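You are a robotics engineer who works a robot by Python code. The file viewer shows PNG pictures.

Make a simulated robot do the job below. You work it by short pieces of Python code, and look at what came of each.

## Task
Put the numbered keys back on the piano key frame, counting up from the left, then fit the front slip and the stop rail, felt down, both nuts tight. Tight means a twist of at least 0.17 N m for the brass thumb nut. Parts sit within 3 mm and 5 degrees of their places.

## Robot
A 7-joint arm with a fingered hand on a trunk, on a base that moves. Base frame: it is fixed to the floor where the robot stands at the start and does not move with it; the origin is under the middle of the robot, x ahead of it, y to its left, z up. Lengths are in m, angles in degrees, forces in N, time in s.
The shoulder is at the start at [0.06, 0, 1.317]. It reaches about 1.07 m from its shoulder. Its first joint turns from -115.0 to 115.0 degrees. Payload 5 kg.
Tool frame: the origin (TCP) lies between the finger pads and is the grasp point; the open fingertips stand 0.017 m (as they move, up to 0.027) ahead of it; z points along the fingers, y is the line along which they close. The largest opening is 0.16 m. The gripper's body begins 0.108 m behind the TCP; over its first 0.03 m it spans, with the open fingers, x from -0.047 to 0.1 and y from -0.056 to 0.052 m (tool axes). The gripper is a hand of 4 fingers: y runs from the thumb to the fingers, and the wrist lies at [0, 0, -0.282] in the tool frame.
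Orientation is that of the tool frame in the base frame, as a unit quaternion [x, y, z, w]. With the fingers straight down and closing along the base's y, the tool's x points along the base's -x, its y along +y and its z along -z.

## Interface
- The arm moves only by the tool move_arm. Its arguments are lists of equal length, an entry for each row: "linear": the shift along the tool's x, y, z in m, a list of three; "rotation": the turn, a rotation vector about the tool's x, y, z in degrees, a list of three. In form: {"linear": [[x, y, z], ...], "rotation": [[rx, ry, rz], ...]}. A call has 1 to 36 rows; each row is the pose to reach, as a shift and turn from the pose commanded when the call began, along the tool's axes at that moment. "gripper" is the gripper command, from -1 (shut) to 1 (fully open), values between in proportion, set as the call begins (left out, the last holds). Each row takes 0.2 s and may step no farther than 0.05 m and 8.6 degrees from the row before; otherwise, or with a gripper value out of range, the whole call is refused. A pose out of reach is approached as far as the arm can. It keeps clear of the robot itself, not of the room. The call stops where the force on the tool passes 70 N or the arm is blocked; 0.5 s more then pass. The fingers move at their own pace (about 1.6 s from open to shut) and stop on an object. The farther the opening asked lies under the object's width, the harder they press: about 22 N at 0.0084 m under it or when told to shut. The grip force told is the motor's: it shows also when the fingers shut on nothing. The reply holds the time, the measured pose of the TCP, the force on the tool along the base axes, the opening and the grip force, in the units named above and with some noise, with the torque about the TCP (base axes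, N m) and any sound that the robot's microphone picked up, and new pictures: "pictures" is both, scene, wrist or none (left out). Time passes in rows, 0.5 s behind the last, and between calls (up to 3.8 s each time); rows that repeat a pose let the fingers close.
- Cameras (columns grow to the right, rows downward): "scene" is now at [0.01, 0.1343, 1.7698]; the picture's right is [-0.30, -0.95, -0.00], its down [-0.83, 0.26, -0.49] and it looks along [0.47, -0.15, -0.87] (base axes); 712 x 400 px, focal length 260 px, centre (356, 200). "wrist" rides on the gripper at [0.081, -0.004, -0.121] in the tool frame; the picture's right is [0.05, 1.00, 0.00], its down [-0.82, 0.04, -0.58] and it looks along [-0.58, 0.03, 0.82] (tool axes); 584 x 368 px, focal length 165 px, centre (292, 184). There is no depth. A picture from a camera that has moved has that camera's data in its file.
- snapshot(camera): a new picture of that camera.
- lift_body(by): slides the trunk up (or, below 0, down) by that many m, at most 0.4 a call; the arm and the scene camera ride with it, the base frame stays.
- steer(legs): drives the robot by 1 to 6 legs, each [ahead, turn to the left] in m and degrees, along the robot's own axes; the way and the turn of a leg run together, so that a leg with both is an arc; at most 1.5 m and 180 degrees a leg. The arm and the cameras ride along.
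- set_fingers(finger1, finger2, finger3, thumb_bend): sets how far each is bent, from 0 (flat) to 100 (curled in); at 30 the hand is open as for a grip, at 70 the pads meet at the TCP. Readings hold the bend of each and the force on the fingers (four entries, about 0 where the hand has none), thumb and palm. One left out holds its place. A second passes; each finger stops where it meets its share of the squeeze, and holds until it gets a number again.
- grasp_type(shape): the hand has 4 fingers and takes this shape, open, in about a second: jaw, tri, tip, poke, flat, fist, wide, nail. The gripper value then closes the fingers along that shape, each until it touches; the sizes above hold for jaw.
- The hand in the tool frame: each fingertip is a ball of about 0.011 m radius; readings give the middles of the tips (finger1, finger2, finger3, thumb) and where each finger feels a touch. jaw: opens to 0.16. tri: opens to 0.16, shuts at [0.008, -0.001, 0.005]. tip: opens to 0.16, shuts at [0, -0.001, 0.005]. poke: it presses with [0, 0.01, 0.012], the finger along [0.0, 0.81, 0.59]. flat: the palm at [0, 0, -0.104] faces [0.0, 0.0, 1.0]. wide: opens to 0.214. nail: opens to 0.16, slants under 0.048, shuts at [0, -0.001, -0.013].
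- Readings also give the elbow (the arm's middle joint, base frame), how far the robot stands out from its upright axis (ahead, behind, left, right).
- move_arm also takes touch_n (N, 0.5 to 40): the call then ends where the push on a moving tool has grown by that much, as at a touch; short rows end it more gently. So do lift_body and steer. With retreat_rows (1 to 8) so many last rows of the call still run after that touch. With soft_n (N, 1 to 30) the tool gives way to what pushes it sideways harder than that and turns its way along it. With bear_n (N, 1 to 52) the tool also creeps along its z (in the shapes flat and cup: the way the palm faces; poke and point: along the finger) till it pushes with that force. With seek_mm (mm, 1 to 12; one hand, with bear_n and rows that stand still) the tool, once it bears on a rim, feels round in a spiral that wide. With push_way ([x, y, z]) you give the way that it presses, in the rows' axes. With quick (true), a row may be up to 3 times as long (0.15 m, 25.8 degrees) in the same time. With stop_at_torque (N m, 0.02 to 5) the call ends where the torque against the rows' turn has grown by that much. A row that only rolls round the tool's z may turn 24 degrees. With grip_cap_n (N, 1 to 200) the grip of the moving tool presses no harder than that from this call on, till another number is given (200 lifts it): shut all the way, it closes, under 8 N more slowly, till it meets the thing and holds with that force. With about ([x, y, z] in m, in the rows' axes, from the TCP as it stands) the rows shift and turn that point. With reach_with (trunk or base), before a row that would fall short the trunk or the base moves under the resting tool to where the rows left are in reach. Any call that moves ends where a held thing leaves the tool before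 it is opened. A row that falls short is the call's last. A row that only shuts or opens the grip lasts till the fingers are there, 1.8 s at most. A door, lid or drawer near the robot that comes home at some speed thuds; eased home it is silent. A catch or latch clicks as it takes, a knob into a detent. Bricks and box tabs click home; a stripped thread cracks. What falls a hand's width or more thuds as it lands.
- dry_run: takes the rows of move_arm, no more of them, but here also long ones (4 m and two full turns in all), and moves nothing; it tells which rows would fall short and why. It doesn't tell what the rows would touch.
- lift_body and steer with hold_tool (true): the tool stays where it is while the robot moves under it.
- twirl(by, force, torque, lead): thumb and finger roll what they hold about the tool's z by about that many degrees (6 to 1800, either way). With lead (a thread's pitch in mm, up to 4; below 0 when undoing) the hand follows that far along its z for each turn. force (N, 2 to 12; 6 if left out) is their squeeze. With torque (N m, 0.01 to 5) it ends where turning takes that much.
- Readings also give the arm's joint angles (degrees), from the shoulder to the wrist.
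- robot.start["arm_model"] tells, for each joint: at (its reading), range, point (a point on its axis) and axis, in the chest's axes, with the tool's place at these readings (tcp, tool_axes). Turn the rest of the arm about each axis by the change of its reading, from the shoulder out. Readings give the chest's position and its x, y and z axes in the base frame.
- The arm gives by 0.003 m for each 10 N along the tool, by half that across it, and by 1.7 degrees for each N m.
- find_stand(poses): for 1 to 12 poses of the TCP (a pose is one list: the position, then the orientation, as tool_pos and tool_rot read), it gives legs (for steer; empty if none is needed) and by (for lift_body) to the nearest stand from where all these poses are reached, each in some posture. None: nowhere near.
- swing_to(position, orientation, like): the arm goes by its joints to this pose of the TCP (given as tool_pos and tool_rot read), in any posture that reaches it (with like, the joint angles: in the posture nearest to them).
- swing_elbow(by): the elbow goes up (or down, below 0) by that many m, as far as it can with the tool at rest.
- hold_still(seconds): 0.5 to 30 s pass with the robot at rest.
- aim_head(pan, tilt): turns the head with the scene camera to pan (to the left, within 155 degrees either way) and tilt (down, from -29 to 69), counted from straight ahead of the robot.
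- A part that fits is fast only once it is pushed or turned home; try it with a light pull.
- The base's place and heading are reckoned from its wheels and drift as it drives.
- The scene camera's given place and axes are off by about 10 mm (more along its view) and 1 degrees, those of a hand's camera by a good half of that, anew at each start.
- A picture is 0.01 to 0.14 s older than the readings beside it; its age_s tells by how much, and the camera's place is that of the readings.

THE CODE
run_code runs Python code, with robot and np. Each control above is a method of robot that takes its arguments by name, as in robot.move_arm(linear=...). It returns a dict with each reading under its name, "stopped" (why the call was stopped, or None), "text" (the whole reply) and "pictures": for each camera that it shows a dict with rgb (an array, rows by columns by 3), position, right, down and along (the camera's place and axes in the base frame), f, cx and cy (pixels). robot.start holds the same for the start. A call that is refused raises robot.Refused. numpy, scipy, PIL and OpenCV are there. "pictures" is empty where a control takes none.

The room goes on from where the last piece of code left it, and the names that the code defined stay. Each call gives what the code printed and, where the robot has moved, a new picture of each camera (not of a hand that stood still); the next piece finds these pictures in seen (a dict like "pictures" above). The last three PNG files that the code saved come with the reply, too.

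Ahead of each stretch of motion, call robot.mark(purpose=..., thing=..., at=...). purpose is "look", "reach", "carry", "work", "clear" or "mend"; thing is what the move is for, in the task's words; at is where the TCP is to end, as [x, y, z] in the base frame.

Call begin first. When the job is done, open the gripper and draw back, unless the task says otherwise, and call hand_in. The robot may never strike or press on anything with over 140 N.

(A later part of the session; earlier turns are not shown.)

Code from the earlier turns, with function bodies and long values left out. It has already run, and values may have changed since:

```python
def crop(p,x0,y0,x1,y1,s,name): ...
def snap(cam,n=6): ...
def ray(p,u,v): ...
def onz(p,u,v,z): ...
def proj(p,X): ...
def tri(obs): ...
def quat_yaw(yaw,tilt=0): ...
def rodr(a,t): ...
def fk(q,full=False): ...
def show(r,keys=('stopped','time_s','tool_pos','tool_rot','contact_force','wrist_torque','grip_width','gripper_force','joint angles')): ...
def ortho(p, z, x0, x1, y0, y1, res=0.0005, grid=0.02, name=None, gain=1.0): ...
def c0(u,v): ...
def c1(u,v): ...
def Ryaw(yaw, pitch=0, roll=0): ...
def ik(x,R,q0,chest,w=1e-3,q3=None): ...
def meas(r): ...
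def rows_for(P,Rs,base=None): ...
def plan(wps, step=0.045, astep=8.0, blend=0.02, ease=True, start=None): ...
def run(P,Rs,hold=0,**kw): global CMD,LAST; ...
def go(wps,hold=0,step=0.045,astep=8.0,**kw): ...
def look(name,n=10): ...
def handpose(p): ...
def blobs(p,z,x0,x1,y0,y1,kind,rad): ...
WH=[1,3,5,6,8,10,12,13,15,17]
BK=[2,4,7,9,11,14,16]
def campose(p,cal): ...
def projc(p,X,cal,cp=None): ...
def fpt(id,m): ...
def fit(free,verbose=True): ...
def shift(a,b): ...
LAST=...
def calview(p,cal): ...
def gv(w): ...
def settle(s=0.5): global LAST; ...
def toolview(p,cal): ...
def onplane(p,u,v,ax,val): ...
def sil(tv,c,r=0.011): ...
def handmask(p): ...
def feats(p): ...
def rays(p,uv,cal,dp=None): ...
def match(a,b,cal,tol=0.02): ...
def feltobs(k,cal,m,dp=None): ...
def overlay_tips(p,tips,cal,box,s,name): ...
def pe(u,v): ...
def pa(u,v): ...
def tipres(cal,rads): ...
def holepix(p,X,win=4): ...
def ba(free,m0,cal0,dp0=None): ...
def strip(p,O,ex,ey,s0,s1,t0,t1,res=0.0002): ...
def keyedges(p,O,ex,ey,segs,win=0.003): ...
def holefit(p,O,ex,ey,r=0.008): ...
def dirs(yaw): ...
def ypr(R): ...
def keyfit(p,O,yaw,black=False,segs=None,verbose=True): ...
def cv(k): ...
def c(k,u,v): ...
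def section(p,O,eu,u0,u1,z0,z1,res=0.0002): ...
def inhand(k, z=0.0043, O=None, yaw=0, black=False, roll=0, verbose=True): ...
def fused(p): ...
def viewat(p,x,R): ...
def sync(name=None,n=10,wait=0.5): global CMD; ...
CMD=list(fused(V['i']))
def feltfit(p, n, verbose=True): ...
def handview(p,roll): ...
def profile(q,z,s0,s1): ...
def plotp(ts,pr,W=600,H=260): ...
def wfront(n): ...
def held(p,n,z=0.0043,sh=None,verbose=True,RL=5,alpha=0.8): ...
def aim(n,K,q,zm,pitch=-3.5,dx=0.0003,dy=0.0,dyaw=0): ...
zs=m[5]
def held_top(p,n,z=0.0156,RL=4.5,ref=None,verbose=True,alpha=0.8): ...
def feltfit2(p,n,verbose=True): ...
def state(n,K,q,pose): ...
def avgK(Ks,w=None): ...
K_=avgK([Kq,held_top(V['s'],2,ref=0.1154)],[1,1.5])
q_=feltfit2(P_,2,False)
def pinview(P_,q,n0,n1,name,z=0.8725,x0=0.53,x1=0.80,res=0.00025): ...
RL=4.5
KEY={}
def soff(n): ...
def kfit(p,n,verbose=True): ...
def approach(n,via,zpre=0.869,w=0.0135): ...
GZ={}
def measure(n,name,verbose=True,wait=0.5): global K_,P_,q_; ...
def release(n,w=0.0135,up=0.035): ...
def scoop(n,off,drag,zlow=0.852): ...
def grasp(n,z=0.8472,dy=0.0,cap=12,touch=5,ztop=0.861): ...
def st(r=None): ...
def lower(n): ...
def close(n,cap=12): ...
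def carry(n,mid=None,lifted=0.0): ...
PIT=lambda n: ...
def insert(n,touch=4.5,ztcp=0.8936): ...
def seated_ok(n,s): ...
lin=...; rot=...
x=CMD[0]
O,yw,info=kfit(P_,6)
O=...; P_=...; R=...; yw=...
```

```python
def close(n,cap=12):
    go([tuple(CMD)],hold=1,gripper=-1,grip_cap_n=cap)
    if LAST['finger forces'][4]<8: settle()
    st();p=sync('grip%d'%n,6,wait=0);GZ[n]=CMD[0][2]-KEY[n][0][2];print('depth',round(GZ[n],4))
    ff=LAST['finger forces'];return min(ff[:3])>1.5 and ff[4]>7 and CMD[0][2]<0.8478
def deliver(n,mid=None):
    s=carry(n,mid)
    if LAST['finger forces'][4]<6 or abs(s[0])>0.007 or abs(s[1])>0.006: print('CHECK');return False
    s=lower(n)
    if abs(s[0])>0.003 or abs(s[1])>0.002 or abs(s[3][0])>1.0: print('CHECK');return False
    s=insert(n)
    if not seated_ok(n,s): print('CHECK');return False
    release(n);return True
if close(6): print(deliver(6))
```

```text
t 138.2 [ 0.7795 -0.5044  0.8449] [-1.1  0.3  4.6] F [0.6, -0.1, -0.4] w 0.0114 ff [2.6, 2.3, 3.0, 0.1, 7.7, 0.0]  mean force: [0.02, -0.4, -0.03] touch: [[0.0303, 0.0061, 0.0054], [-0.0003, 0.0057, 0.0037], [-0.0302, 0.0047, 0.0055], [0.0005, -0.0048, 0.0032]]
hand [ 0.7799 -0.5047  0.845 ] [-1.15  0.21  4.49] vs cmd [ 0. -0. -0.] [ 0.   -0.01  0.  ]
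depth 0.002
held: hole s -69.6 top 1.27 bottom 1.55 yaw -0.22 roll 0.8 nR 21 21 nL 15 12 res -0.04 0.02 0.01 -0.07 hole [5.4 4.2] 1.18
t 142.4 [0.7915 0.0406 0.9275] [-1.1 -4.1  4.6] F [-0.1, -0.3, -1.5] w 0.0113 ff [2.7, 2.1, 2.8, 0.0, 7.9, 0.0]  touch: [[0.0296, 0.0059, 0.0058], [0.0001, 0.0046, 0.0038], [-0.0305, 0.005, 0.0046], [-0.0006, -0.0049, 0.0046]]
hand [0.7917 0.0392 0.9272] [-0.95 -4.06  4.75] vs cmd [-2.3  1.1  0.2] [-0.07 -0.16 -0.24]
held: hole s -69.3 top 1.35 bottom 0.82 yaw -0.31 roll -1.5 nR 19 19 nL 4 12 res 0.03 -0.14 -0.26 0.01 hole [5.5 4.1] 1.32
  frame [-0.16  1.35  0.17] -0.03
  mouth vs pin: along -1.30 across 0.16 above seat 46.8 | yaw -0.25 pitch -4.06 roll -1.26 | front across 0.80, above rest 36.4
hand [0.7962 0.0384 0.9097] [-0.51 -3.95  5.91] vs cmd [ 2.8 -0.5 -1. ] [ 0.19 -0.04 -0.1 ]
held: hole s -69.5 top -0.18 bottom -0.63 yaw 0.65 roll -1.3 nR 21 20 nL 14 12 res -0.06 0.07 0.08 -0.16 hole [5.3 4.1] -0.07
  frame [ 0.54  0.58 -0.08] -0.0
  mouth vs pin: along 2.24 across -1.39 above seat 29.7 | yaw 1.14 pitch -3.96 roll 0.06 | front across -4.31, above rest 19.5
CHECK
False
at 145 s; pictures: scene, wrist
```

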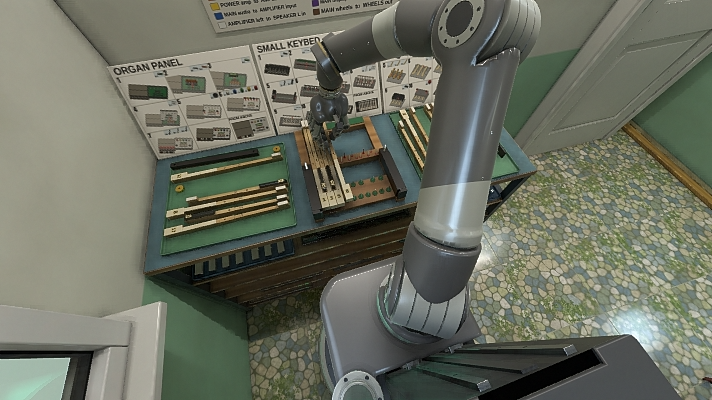

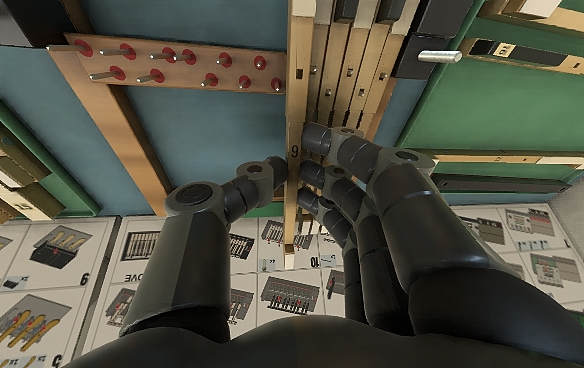

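```python
def fix(n,h=0.030):
    go([aim(n,K_,q_,zs+h,PIT(n))],step=0.002,astep=0.4);return measure(n,'near%d'%n)
def good(n,s):
    L=0.1472 if n in WH else 0.110
    return abs(s[0])<0.003 and abs(s[1])<0.0015 and abs(s[1]-L*np.radians(s[3][0]))<0.002
s_=fix(6)
if good(6,s_):
    s_=insert(6)
    if seated_ok(6,s_): release(6)
```

```text
hand [0.7941 0.0375 0.9095] [-1.76 -3.73  6.01] vs cmd [-0.1 -1.  -0.4] [-0.11  0.16  0.15]
held: hole s -69.4 top -0.72 bottom -1.09 yaw 0.83 roll -1.1 nR 21 19 nL 15 12 res -0.05 0.04 0.1 -0.08 hole [5.3 4.1] -0.65
  frame [0.07 0.06 0.  ] -0.01
  mouth vs pin: along 0.69 across -0.75 above seat 29.7 | yaw 0.07 pitch -3.75 roll 0.39 | front across -0.92, above rest 20.1
  mouth vs pin: along 0.69 across -0.75 above seat 29.7 | yaw 0.07 pitch -3.75 roll 0.39 | front across -0.92, above rest 20.1
t 148.0 [0.7934 0.0404 0.8948] [-1.8 -3.7  6. ] F [-0.5, -0.2, -0.9] w 0.0102 ff [3.5, 2.9, 3.0, 0.0, 9.3, 0.0]  touch: [[0.0302, 0.0041, 0.005], [-0.0003, 0.0051, 0.0053], [-0.0302, 0.0048, 0.0049], [0.0006, -0.0052, 0.0041]]
hand [0.7939 0.0393 0.894 ] [-1.79 -3.74  6.02] vs cmd [0.2 1.1 0.4] [0.04 0.14 0.39]
held: hole s -69.4 top -0.88 bottom -1.02 yaw 0.86 roll -0.4 nR 21 21 nL 15 12 res -0.07 0.03 0.09 -0.19 hole [5.5 4.2] -0.67
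  frame [0.28 1.17 0.43] -0.04
  mouth vs pin: along 0.25 across 0.12 above seat 13.7 | yaw 0.09 pitch -3.77 roll 1.04 | front across -0.11, above rest 4.0
  mean F ['mean force: [0.32, -0.21, -1.07]']
t 149.1 [0.7934 0.0404 0.8945] [-1.8 -3.7  6. ] F [-0.7, 0.2, -0.5] w 0.0116 ff [0.0, 0.1, 0.1, 0.0, 0.2, 0.0]  mean force: [0.01, 0.04, -0.18]
hand [0.7931 0.039  0.9291] [-1.67 -1.89  4.23] vs cmd [-0.8 -0.4  0.2] [ 0.12 -0.39 -0.27]
at 150 s; pictures: scene, wrist, a.png
```

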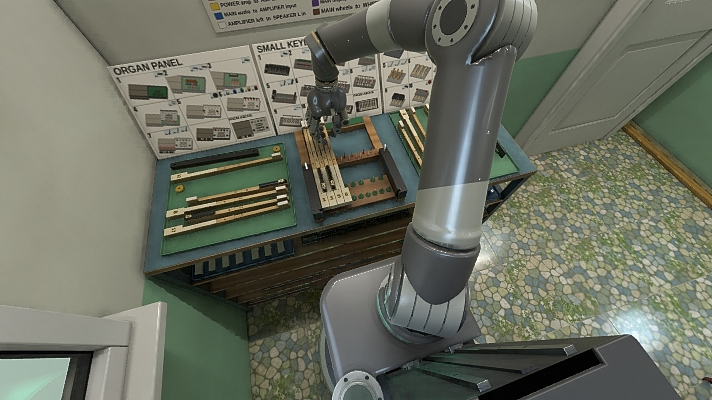

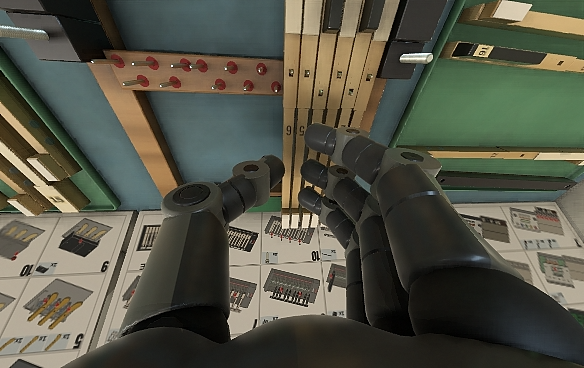

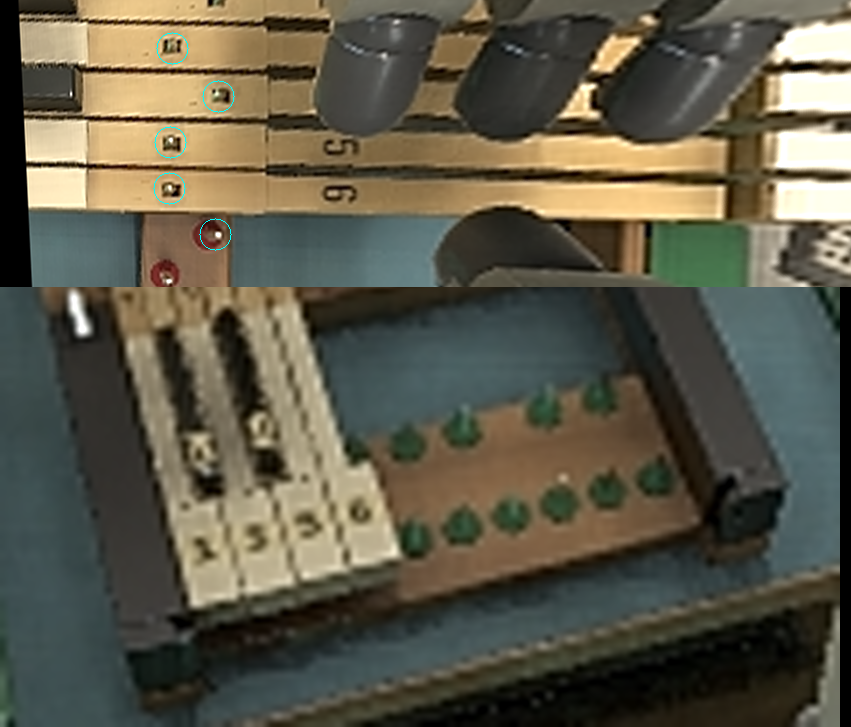

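```python
robot.mark(purpose='reach',thing='key 7',at=[0.748,-0.3765,0.861])
R=Ryaw(-1,0,RL)
go([((0.785,0.01,0.945),R),((0.752,-0.31,0.94),R),((0.748,-0.3765,0.893),R),((0.748,-0.3765,0.872),R,0.012)],gripper=gv(0.0135));st()
P_=sync('pre13',8);O,yw,info=keyfit(P_,[0.7085,-0.386,0.843],-0.4,segs=[(-0.05,-0.005,0.0131),(0.005,0.026,0.0131)])
y13=O[1]+np.radians(yw)*(0.748-O[0])
if abs(y13+0.386)<0.004:
    robot.mark(purpose='work',thing='key 13, slid aside to free key 7',at=[0.748,-0.357,0.860])
    go([((0.748,y13+0.0095,0.866),R),((0.748,y13+0.0095,0.8603),R),((0.748,y13+0.0305,0.8603),R)],step=0.004,touch_n=7);st()
    robot.mark(purpose='reach',thing='key 7',at=[0.7765,-0.41,0.8465])
    x=CMD[0]
    go([(x+[0,-0.001,0.009],R,0.006),((0.772,-0.402,0.872),R,0.015),((0.7765,-0.41,0.868),R,0.008)])
    P_=sync('pre7',10);O,yw,info=kfit(P_,7)
    ortho(P_,0.843,0.66,0.92,-0.50,-0.30,0.0005,0.02,'a.png')
```

```text
t 153.0 [ 0.7483 -0.3754  0.8718] [-1.1  0.3  4.5] F [0.2, -0.7, 0.6] w 0.0132 ff [0.1, 0.0, 0.0, 0.1, 0.1, 0.0]  
hand [ 0.7481 -0.3763  0.8725] [-1.16  0.22  4.35] vs cmd [0.1 0.2 0.5] [-0.16  0.22 -0.15]
key [ 0.7087 -0.3867  0.843 ] -0.428 {'n': (22, 0), 'rms': 0.05, 'wf': 12.95, 'wr': None, 'hole': array([0.03, 5.49, 4.32]), 'dark': 0.35}
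t 155.7 [ 0.7458 -0.3567  0.8617] [-1.1 -0.1  4.6] F [-0.4, -0.8, 4.7] w 0.0144 ff [0.0, 0.0, 0.0, 0.0, 4.7, 0.1]  touch: [-, -, -, [-0.0003, -0.0181, 0.0149]]
hand [ 0.7738 -0.4109  0.8678] [-1.11  0.1   4.77] vs cmd [-2.7 -0.9 -0.2] [-0.11  0.1   0.27]
key [ 0.7217 -0.4093  0.843 ] -1.323 {'n': (12, 26), 'rms': 0.24, 'wf': 12.27, 'wr': 10.51, 'hole': array([0.02, 5.64, 4.28]), 'dark': 0.25}
at 158 s; pictures: scene, wrist, a.png
```

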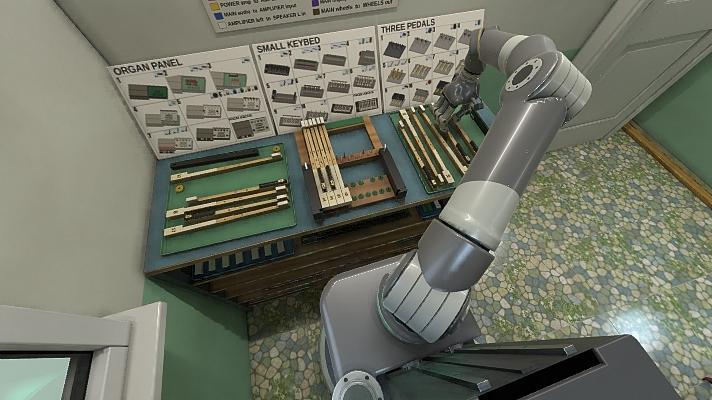

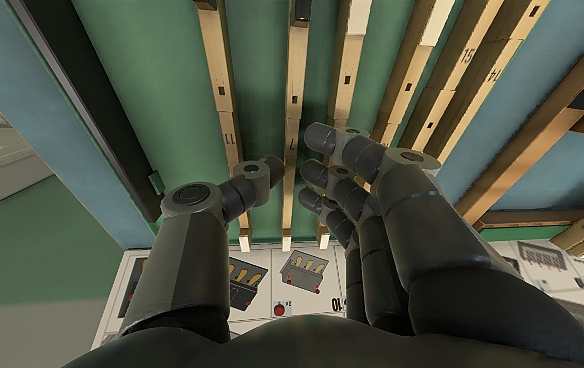

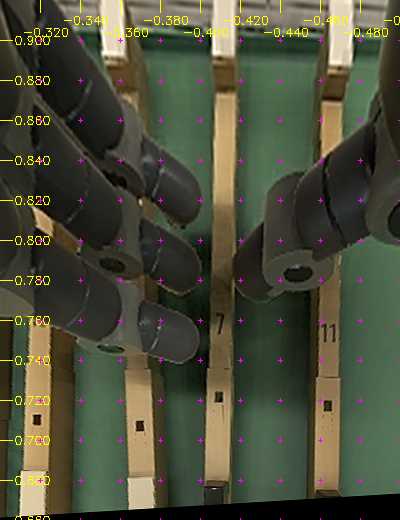

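```python
KEY[7]=(O,yw);KEY[13]=(np.array([0.7075,-0.370,0.843]),2.5);KEY[11]=(np.array([0.7175,-0.4638,0.843]),-1.0)
def lower(n):
    go([aim(n,K_,q_,zs+0.039,PIT(n),dx=-0.0008,dy=-0.0008),aim(n,K_,q_,zs+0.031,PIT(n),dx=-0.001,dy=-0.0003)],step=0.005);return measure(n,'near%d'%n)
def deliver(n,mid=None):
    s=carry(n,mid)
    if LAST['finger forces'][4]<6 or abs(s[0])>0.007 or abs(s[1])>0.006: print('CHECK');return False
    s=lower(n)
    if not good(n,s): s=fix(n)
    if not good(n,s): print('CHECK');return False
    s=insert(n)
    if not seated_ok(n,s): print('CHECK');return False
    release(n);return True
if grasp(7,z=0.8465,cap=13): print(deliver(7))
```

```text
t 159.5 [ 0.779  -0.4086  0.8462] [-1.  -0.3  4.1] F [0.3, 0.4, 0.3] w 0.0134 ff [0.0, 0.0, 0.1, 0.0, 0.0, 0.0]  
t 160.6 [ 0.7787 -0.409   0.846 ] [-1.  -0.2  4.1] F [0.6, -0.4, -0.3] w 0.0069 ff [4.2, 3.3, 4.0, 0.1, 11.4, 0.1]  mean force: [0.0, -0.37, 0.06] touch: [[0.0307, 0.0049, 0.006], [-0.0001, 0.0049, 0.005], [-0.03, 0.0065, 0.0048], [0.001, -0.0056, 0.0049]]
hand [ 0.779  -0.4095  0.846 ] [-1.06 -0.22  4.18] vs cmd [ 2.2  1.  -0.5] [ 0.26 -0.22 -0.32]
depth 0.003
held: hole s -57.1 top 0.01 bottom 0.07 yaw 0.93 roll 0.2 nR 21 21 nL 15 12 res -0.04 -0.1 -0.01 -0.05 hole [5.6 4.2] -0.07
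t 164.5 [0.7963 0.0255 0.9272] [-1.7 -4.4  5.1] F [0.6, 0.4, -0.4] w 0.007 ff [4.2, 4.3, 4.2, 0.0, 12.8, 0.0]  touch: [[0.0304, 0.0053, 0.006], [-0.0001, 0.0043, 0.0057], [-0.0304, 0.0048, 0.0054], [0.0007, -0.0049, 0.0051]]
hand [0.7949 0.0254 0.928 ] [-1.69 -4.41  5.12] vs cmd [-0.1 -0.1  0.2] [-0.24  0.08  0.08]
held: hole s -57.0 top 0.11 bottom -0.10 yaw 0.67 roll -0.6 nR 21 21 nL 3 11 res -0.04 -0.07 0.1 -0.06 hole [5.6 4.2] 0.16
  frame [-0.94  1.36  0.19] -0.0
  mouth vs pin: along 1.46 across -0.17 above seat 47.1 | yaw -0.03 pitch -4.42 roll -0.05 | front across -0.10, above rest 38.6
hand [0.7938 0.025  0.9129] [-1.68 -4.41  5.06] vs cmd [ 1.4 -0.3  0.9] [-0.02  0.08 -0.12]
held: hole s -56.9 top 0.06 bottom -0.07 yaw 0.68 roll -0.4 nR 21 19 nL 15 12 res -0.05 -0.02 0.08 -0.04 hole [5.6 4.2] 0.19
  frame [0.12 1.14 0.33] 0.0
  mouth vs pin: along -0.60 across -0.35 above seat 31.9 | yaw -0.02 pitch -4.41 roll 0.14 | front across -0.31, above rest 23.4
  mouth vs pin: along -0.60 across -0.35 above seat 31.9 | yaw -0.02 pitch -4.41 roll 0.14 | front across -0.31, above rest 23.4
t 168.9 [0.7953 0.0249 0.8939] [-1.7 -4.4  5.1] F [1.1, -0.5, 1.4] w 0.007 ff [5.1, 4.1, 3.9, 0.0, 12.5, 0.1] STOP stopped in row 7: the force on the tool changed by as much a touch: [[0.0312, 0.0051, 0.0071], [0.0002, 0.0046, 0.0041], [-0.0297, 0.0047, 0.0045], [-0.0002, -0.0057, 0.0051]]
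hand [0.7949 0.0253 0.8944] [-1.71 -4.42  5.11] vs cmd [-0.4  0.4  0.5] [-0.02 -0.02 -0.  ]
held: hole s -56.5 top -0.57 bottom -0.11 yaw 0.86 roll 1.4 nR 21 21 nL 14 12 res 0.02 -0.04 0.07 -0.03 hole [5.7 4.1] -0.46
  frame [0.86 1.04 0.35] -0.02
  mouth vs pin: along 0.09 across 0.05 above seat 13.4 | yaw 0.15 pitch -4.43 roll 1.91 | front across -0.23, above rest 4.9
  mean F ['mean force: [2.71, -0.08, 1.03]']
t 170.5 [0.7927 0.0274 0.8937] [-1.7 -4.4  5.1] F [0.4, -0.3, 0.0] w 0.0124 ff [0.1, 0.0, 0.0, 0.0, 0.1, 0.0]  mean force: [1.16, -0.07, 0.71]
hand [0.7943 0.0248 0.9291] [-1.64 -1.92  4.51] vs cmd [-0.6 -0.5 -0.3] [ 0.07 -0.42  0.01]
True
at 172 s; pictures: scene, wrist, a.png
```

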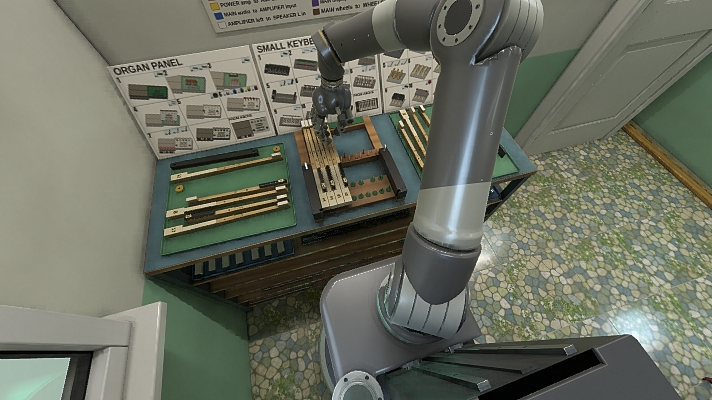

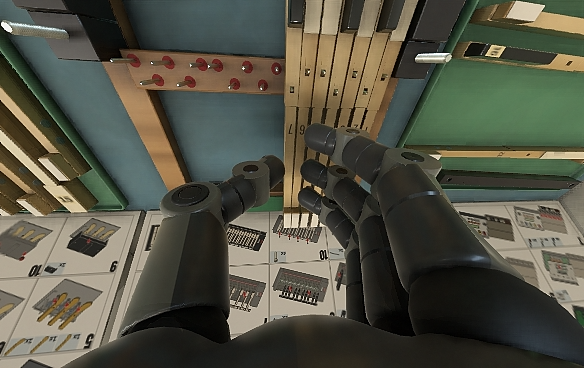

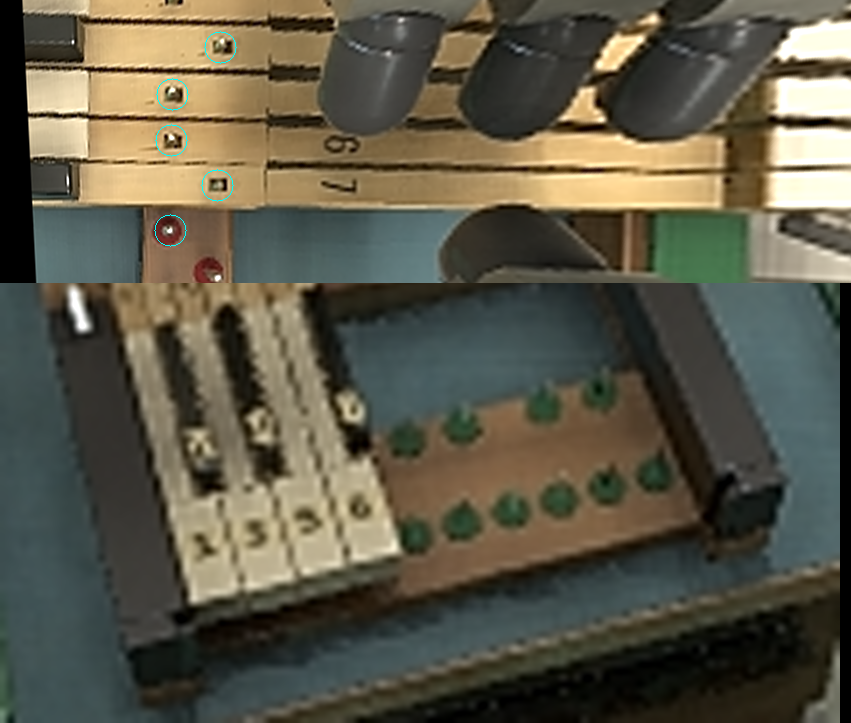

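```python
_aim=aim
def aim(n,K,q,zm,pitch=-3.5,dx=None,dy=0.0,dyaw=0):
    b=0.0008 if n in BK else 0.0004
    return _aim(n,K,q,zm,pitch,b if dx is None else dx+b-0.0003,dy,dyaw)
SOFF={8:0.067}
def soff(n): return SOFF.get(n,0.055 if n in BK else 0.069)
def nudge_grasp(n,shift,z=0.8465,cap=13,start=0.001):
    O,yw=KEY[n];ex,ey=dirs(yw);G=(O+ex*soff(n))*[1,1,0];R=Ryaw(yw,0,RL);Z=lambda z:np.array([0,0,z])
    go([(G+ey*start+Z(0.862),R,0.005),(G+ey*start+Z(0.853),R),(G+ey*(shift+0.001)+Z(0.852),R),(G+ey*shift+Z(0.850),R),(G+ey*shift+Z(z),R)],step=0.0035,touch_n=7);st()
    p=sync('sc%d'%n,8,wait=0);KEY[n]=(O+ey*shift*0.8,yw);O2,y2,info=kfit(p,n);KEY[n]=(O2,y2)
    d=(O2+dirs(y2)[0]*soff(n)-CMD[0])@ey;print('key vs hand',round(d*1000,1),round(y2-ypr(CMD[1])[0],2))
    if CMD[0][2]>0.8476 or abs(d)>0.002 or info['n'][1]<8: return False
    CMD[:]=CMD
    x,R=CMD;go([(x+ey*d*0.5,Ryaw(ypr(R)[0]+0.7*(y2-ypr(R)[0]),0,RL))],hold=1,gripper=-1,grip_cap_n=cap)
    if LAST['finger forces'][4]<8: settle()
    st();p=sync('grip%d'%n,6,wait=0);GZ[n]=CMD[0][2]-KEY[n][0][2];print('depth',round(GZ[n],4))
    ff=LAST['finger forces'];return min(ff[:3])>1.5 and ff[4]>7 and CMD[0][2]<0.8478
P_,ok=approach(8,[((0.785,0.06,0.948),Ryaw(-12,0,RL)),((0.70,0.28,0.94),Ryaw(-80,0,RL))],zpre=0.872,w=0.0103)
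ortho(P_,0.8415,0.60,0.76,0.19,0.45,0.0004,0.02,'a.png');print(ok)
```

```text
hand [0.6809 0.3455 0.8742] [-92.33   0.16   4.11] vs cmd [-1.9  1.   2.2] [ 0.37  0.16 -0.39]
key [0.6867 0.4117 0.8415] -92.823 {'n': (18, 41), 'rms': 0.23, 'wf': 12.46, 'wr': 10.27, 'hole': array([-0.05,  5.37,  4.38]), 'dark': 0.29}
moved [0.8 0.2 0. ] -0.12
True
at 175 s; pictures: scene, wrist, a.png
```

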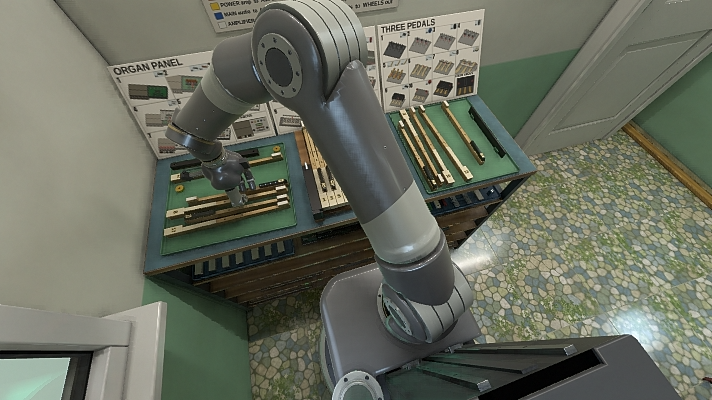

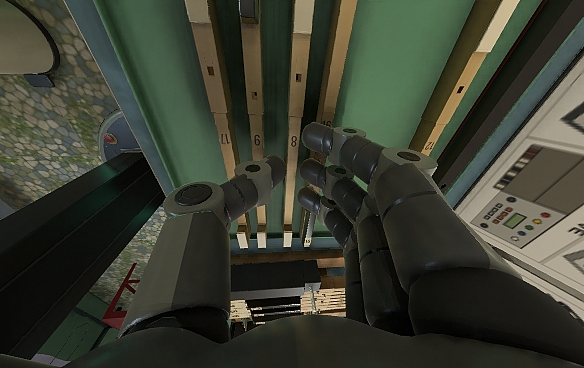

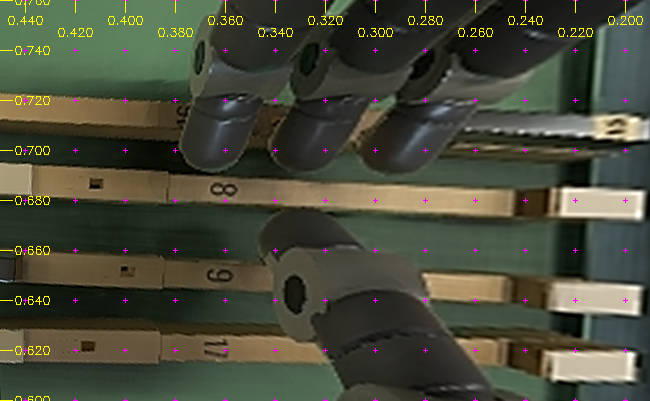

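```python
def nudge_grasp(n,path,cap=13):
    O,yw=KEY[n];ex,ey=dirs(yw);G=(O+ex*soff(n))*[1,1,0];R=Ryaw(yw,0,RL);Z=lambda z:np.array([0,0,z]);shift=path[-1][0]
    go([(G+ey*path[0][0]+Z(0.863),R,0.005)]+[(G+ey*a+Z(z),R) for a,z in path],step=0.0035,touch_n=8);st()
    p=sync('sc%d'%n,8,wait=0);KEY[n]=(O+ey*shift*0.8,yw);O2,y2,info=kfit(p,n);KEY[n]=(O2,y2)
    d=(O2+dirs(y2)[0]*soff(n)-CMD[0])@ey;print('key vs hand',round(d*1000,1),round(y2-ypr(CMD[1])[0],2))
    if CMD[0][2]>0.8476 or abs(d)>0.002 or info['n'][1]<8: return False
    x,R=CMD;go([(x+ey*d*0.5,Ryaw(ypr(R)[0]+0.7*(y2-ypr(R)[0]),0,RL))],hold=1,gripper=-1,grip_cap_n=cap)
    if LAST['finger forces'][4]<8: settle()
    st();p=sync('grip%d'%n,6,wait=0);GZ[n]=CMD[0][2]-KEY[n][0][2];print('depth',round(GZ[n],4))
    ff=LAST['finger forces'];return min(ff[:3])>1.5 and ff[4]>7 and CMD[0][2]<0.8478
ok=nudge_grasp(8,[(-0.0015,0.856),(0.001,0.8535),(0.005,0.852),(0.004,0.850),(0.004,0.8463)])
if ok: print(deliver(8))
```

```text
t 177.4 [0.6879 0.3444 0.8449] [-92.8   0.    4.5] F [-0.5, -0.3, 1.0] w 0.0093 ff [0.7, 0.2, 0.3, 0.1, 0.6, 0.1]  touch: [[0.031, 0.0336, 0.0041], -, -, [0.0004, -0.0246, 0.0012]]
hand [0.6879 0.3442 0.8451] [-92.82   0.01   4.6 ] vs cmd [ 0.5 -0.4 -1.2] [0.01 0.01 0.1 ]
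key [0.6899 0.4106 0.8415] -91.035 {'n': (16, 41), 'rms': 0.1, 'wf': 12.53, 'wr': 10.25, 'hole': array([-0.04,  5.51,  4.15]), 'dark': 0.28}
key vs hand 0.8 1.78
t 178.3 [0.688  0.3444 0.8448] [-91.9  -0.    4.6] F [-0.1, 0.2, -0.3] w 0.0049 ff [3.4, 3.4, 3.7, 0.0, 10.7, 0.0]  touch: [[0.0305, 0.0035, 0.0055], [-0.0002, 0.0052, 0.0059], [-0.03, 0.0047, 0.0057], [0.0004, -0.0061, 0.0049]]
hand [0.6881 0.3446 0.8445] [-91.85   0.     4.61] vs cmd [-0.3  0.4 -0.6] [-0.28  0.    0.11]
depth 0.003
held: hole s -66.4 top -0.81 bottom -0.32 yaw 0.80 roll 1.4 nR 20 21 nL 15 12 res -0.12 0.16 0.06 -0.27 hole [5.6 4.3] -1.03
t 182.6 [0.7894 0.0135 0.9275] [-1.5 -3.6  4.6] F [1.0, 0.6, 0.6] w 0.0053 ff [4.3, 4.0, 4.6, 0.1, 12.8, 0.0]  touch: [[0.0299, 0.0044, 0.0061], [-0.0003, 0.0057, 0.0061], [-0.0297, 0.0049, 0.0062], [0.0, -0.0067, 0.0051]]
hand [0.7898 0.0131 0.929 ] [-1.48 -3.65  4.74] vs cmd [-0.6  0.6  1.2] [-0.1   0.25 -0.29]
held: hole s -66.8 top -0.36 bottom -0.63 yaw 0.54 roll -0.8 nR 20 21 nL 13 10 res -0.02 -0.03 -0.03 -0.1 hole [5.5 4.3] -0.38
  frame [-0.08  1.58 -0.24] -0.01
  mouth vs pin: along -0.42 across -0.06 above seat 48.7 | yaw 0.05 pitch -3.65 roll -0.61 | front across -0.19, above rest 39.3
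hand [0.7916 0.0131 0.9116] [-1.53 -4.03  5.62] vs cmd [2.3 0.5 0. ] [ 0.01 -0.14  0.27]
held: hole s -66.8 top -0.54 bottom -0.96 yaw 0.77 roll -1.2 nR 20 20 nL 15 12 res 0.06 0.01 0.02 -0.03 hole [5.5 4.3] -0.51
  frame [ 0.34  1.38 -0.16] -0.01
  mouth vs pin: along 1.08 across 0.22 above seat 30.8 | yaw 0.24 pitch -4.05 roll -0.17 | front across -0.39, above rest 20.4
  mouth vs pin: along 1.08 across 0.22 above seat 30.8 | yaw 0.24 pitch -4.05 roll -0.17 | front across -0.39, above rest 20.4
t 186.7 [0.7895 0.0121 0.8937] [-1.6 -3.9  5.7] F [-0.1, 0.9, 0.1] w 0.0054 ff [5.3, 4.5, 3.9, 0.0, 12.2, 0.0]  touch: [[0.0305, 0.0051, 0.0063], [0.0, 0.0047, 0.0064], [-0.0295, 0.0052, 0.0054], [-0.0012, -0.0057, 0.0052]]
hand [0.7903 0.0119 0.894 ] [-1.6  -3.96  5.66] vs cmd [-0.6 -0.6  0.7] [ 0.17 -0.08 -0.13]
held: hole s -66.8 top 0.01 bottom -0.13 yaw 0.32 roll -0.4 nR 20 21 nL 15 12 res 0.02 -0.01 0.03 0.02 hole [5.5 4.2] 0.17
  frame [0.37 1.39 0.08] 0.01
  mouth vs pin: along -0.18 across -0.08 above seat 13.1 | yaw -0.29 pitch -3.97 roll 0.72 | front across 0.67, above rest 2.9
  mean F ['mean force: [0.22, 0.81, 0.19]']
t 188.1 [0.7895 0.0118 0.8938] [-1.6 -3.9  5.6] F [0.3, 1.0, 0.7] w 0.0113 ff [0.1, 0.0, 0.0, 0.0, 0.0, 0.0]  mean force: [0.28, 0.13, -0.4]
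hand [0.7888 0.0117 0.929 ] [-1.91 -1.44  4.43] vs cmd [-1.5 -0.2  0. ] [-0.31  0.06 -0.07]
True
at 189 s; pictures: scene, wrist, a.png
```

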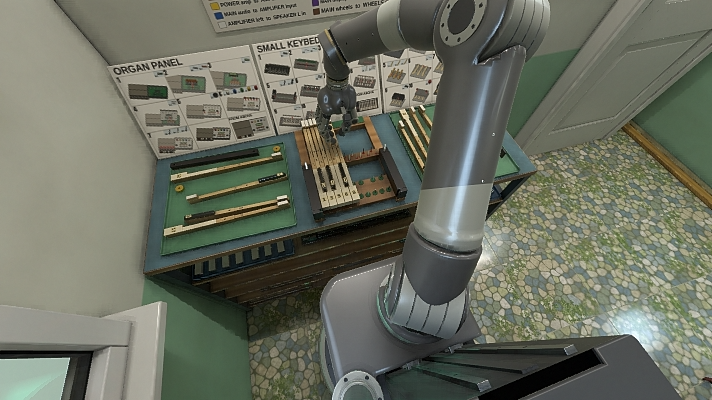

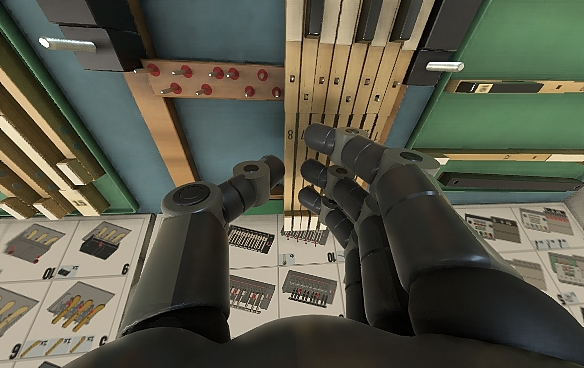

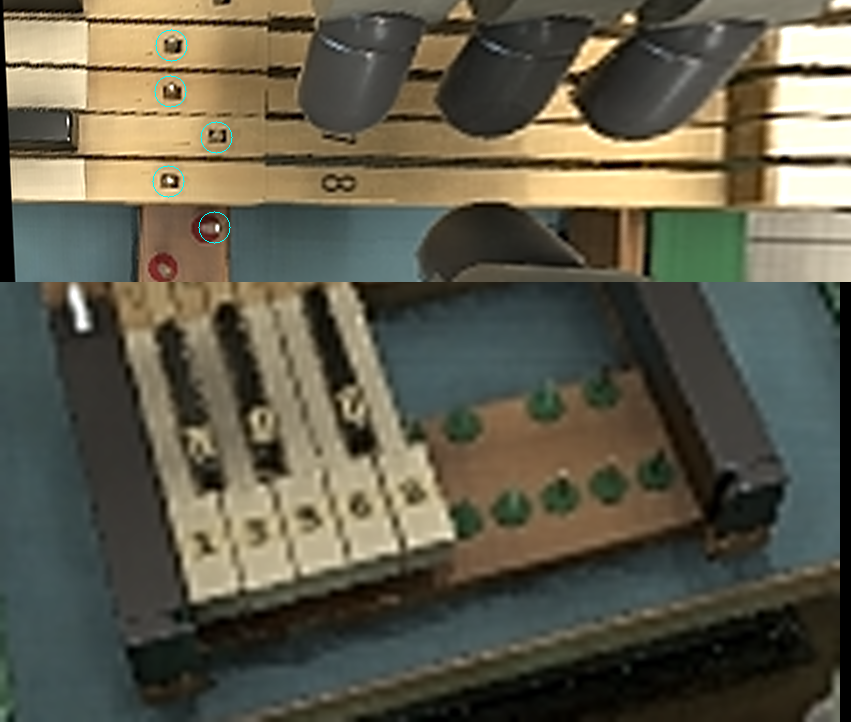

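```python
P_,ok=approach(9,[((0.78,0.05,0.948),Ryaw(-12,0,RL)),((0.665,0.28,0.94),Ryaw(-80,0,RL))],zpre=0.872,w=0.0103)
O17,Y17,i17=keyfit(P_,[0.6215,0.415,0.8415],-92,segs=[(-0.04,-0.005,0.0131),(0.005,0.026,0.0131),(0.031,0.045,0.0101),(0.11,0.15,0.0101)])
O9,Y9=KEY[9];pitch=(O9+dirs(Y9)[0]*0.055-O17)@dirs(Y17)[1];print('pitch',pitch,ok)
if ok and pitch>0.026:
    sh=0.038-pitch
    ok=nudge_grasp(9,[(0.003,0.857),(0.004,0.8555),(sh+0.001,0.8545),(sh,0.850),(sh,0.8463)])
    if ok: print(deliver(9))
```

```text
hand [0.6459 0.3406 0.8727] [-92.42   0.03   4.32] vs cmd [-2.5 -3.4  0.7] [ 0.28  0.03 -0.18]
key [0.6507 0.3991 0.8415] -93.411 {'n': (12, 33), 'rms': 0.13, 'wf': 12.32, 'wr': 10.28, 'hole': array([-0.15,  5.25,  3.91]), 'dark': 0.22}
moved [-0.3  0.1  0. ] -0.71
key [0.6231 0.4149 0.8415] -90.99 {'n': (15, 8), 'rms': 0.13, 'wf': 13.27, 'wr': 10.32, 'hole': array([0.06, 5.07, 3.45]), 'dark': 0.07}
pitch 0.025619109033505248 True
at 193 s; pictures: scene, wrist
```

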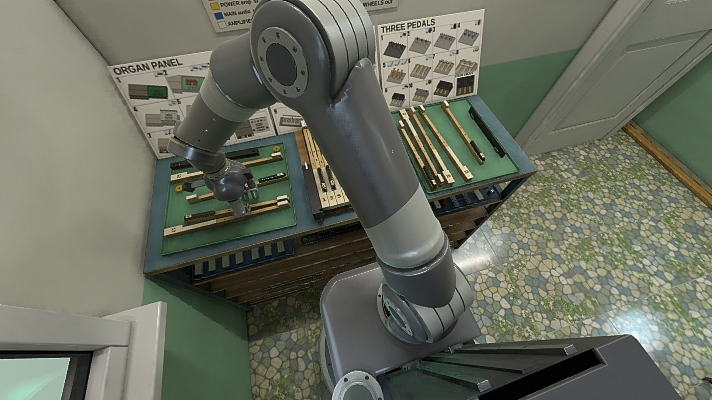

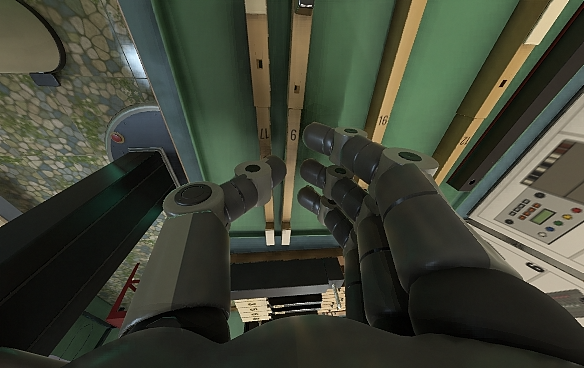

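```python
KEY[17]=(O17,Y17)
ok=nudge_grasp(9,[(0.0045,0.8595),(0.005,0.8578),(0.0175,0.857),(0.0138,0.8525),(0.013,0.8463)])
if ok: print(deliver(9))
```

```text
t 195.4 [0.6653 0.3466 0.8567] [-93.3  -0.    4.5] F [0.0, 0.3, 0.5] w 0.0089 ff [0.0, 0.0, 0.0, 0.0, 0.0, 0.0] STOP stopped in row 10: the force on the tool changed by as much  
hand [0.6658 0.3467 0.8566] [-93.3   -0.01   4.56] vs cmd [ 0.5  0.1 -0.1] [0.02 0.02 0.02]
key [0.6612 0.4003 0.8415] -93.411 {'n': (0, 0), 'rms': nan, 'wf': None, 'wr': None, 'hole': array([-1.63,  9.  ,  2.77]), 'dark': 0.33}
key vs hand -7.8 -0.11
at 195 s; pictures: scene, wrist
```

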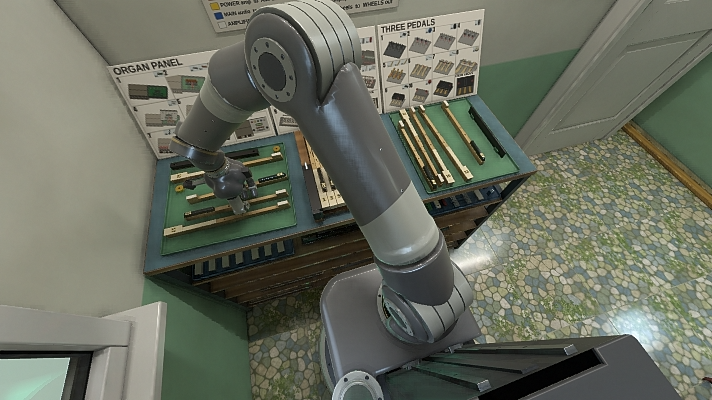

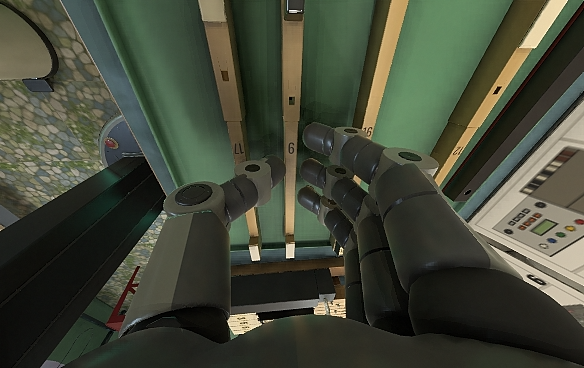

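```python
P_=sync('sc9',10)
X=onz(P_,291.5,101.5,0.8415);X2=onz(P_,289.5,225,0.8415);yw=np.degrees(np.arctan2(*(X2-X)[1::-1]));KEY[9]=(X,yw);O,yw,info=kfit(P_,9);KEY[9]=(O,yw)
pitch=(O+dirs(yw)[0]*0.055-O17)@dirs(Y17)[1];print('pitch',pitch,O+dirs(yw)[0]*0.055)
if info['n'][1]>10 and pitch>0.036:
    ok=grasp(9,z=0.8463,cap=13,ztop=0.8555,touch=7)
    if ok: print(deliver(9))
```

```text
hand [0.6657 0.3463 0.8567] [-93.32  -0.03   4.58] vs cmd [-0.1 -0.4  0.1] [-0.02 -0.02  0.02]
key [0.6661 0.3988 0.8415] -90.964 {'n': (12, 35), 'rms': 0.24, 'wf': 12.87, 'wr': 10.09, 'hole': array([0.21, 5.48, 4.36]), 'dark': 0.28}
pitch 0.04333657486970715 [0.6652 0.3439 0.8415]
t 196.9 [0.6642 0.3449 0.8457] [-91.2  -0.1   4.5] F [0.4, 0.1, 0.4] w 0.0089 ff [0.0, 0.1, 0.0, 0.0, 0.1, 0.0]  
t 197.9 [0.6641 0.3449 0.846 ] [-91.4  -0.1   4.5] F [-0.1, 0.3, 0.2] w 0.0054 ff [4.2, 3.9, 4.5, 0.0, 12.5, 0.0]  mean force: [0.06, 0.0, 0.48] touch: [[0.0302, 0.0056, 0.0063], [-0.0013, 0.0045, 0.0047], [-0.0295, 0.0051, 0.0063], [0.0002, -0.0067, 0.0048]]
hand [0.6645 0.3445 0.8462] [-91.31  -0.1    4.56] vs cmd [-0.6  0.6 -0.1] [-0.34 -0.1   0.06]
depth 0.0047
held: hole s -55.0 top 1.14 bottom 1.74 yaw -0.31 roll 1.7 nR 21 21 nL 15 12 res -0.07 0.08 0.04 -0.19 hole [5.6 4.3] 0.92
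t 202.3 [ 0.7922 -0.0028  0.9297] [-0.7 -4.4  5.1] F [-0.3, -0.1, -0.4] w 0.0052 ff [4.4, 3.8, 4.6, 0.0, 12.7, 0.0]  touch: [[0.0297, 0.0048, 0.0063], [0.0003, 0.0052, 0.0045], [-0.0299, 0.0047, 0.0061], [0.0002, -0.0054, 0.0054]]
hand [ 0.7932 -0.0035  0.9305] [-0.78 -4.52  5.06] vs cmd [ 0.4 -1.   1.1] [ 0.05 -0.02  0.07]
held: hole s -55.1 top 1.02 bottom 0.55 yaw -0.14 roll -1.4 nR 21 21 nL 11 12 res 0.03 -0.16 0.01 0.14 hole [5.6 4.1] 1.1
  frame [-0.06  1.37 -0.04] -0.01
  mouth vs pin: along 1.36 across -2.38 above seat 48.1 | yaw 0.08 pitch -4.52 roll -0.80 | front across -2.53, above rest 39.5
hand [ 0.7915 -0.0016  0.9113] [-0.93 -4.71  5.93] vs cmd [ 0.1  0.2 -2. ] [-0.07 -0.21  0.07]
held: hole s -55.1 top 1.04 bottom 0.68 yaw -0.18 roll -1.0 nR 21 19 nL 15 12 res 0.06 -0.16 0.01 0.1 hole [5.6 4.1] 1.13
  frame [-0.27  1.46  0.18] -0.01
  mouth vs pin: along -0.04 across 0.01 above seat 28.6 | yaw -0.11 pitch -4.71 roll 0.40 | front across 0.22, above rest 19.6
  mouth vs pin: along -0.04 across 0.01 above seat 28.6 | yaw -0.11 pitch -4.71 roll 0.40 | front across 0.22, above rest 19.6
t 206.2 [ 0.7924 -0.0003  0.8928] [-0.6 -4.3  5.8] F [0.0, -0.6, 1.2] w 0.0052 ff [5.7, 3.8, 4.6, 0.0, 12.8, 0.1]  touch: [[0.0322, 0.0057, 0.0081], [0.0003, 0.0054, 0.0052], [-0.0302, 0.0046, 0.0059], [-0.0001, -0.0054, 0.0054]]
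hand [ 0.7926 -0.0013  0.8934] [-0.53 -4.31  5.71] vs cmd [ 0.2  0.1 -0.4] [0.28 0.2  0.18]
held: hole s -55.1 top 0.90 bottom 0.85 yaw -0.20 roll -0.1 nR 21 21 nL 15 12 res 0.0 -0.15 0.0 0.04 hole [5.7 4.2] 1.03
  frame [ 0.1   1.25 -0.52] -0.0
  mouth vs pin: along 0.55 across 0.30 above seat 11.7 | yaw 0.26 pitch -4.30 roll 1.09 | front across -0.20, above rest 3.5
  mean F ['mean force: [0.0, -0.49, -0.19]']
t 207.9 [ 0.7925 -0.0002  0.8928] [-0.6 -4.3  5.8] F [0.2, 0.0, 0.0] w 0.013 ff [0.0, 0.0, 0.1, 0.0, 0.0, 0.0]  mean force: [0.07, 0.05, 0.2]
hand [ 0.7899 -0.0016  0.9304] [-0.53 -1.35  4.49] vs cmd [-2.7 -0.4  2.1] [ 0.    0.15 -0.01]
True
at 209 s; pictures: scene, wrist, a.png
```

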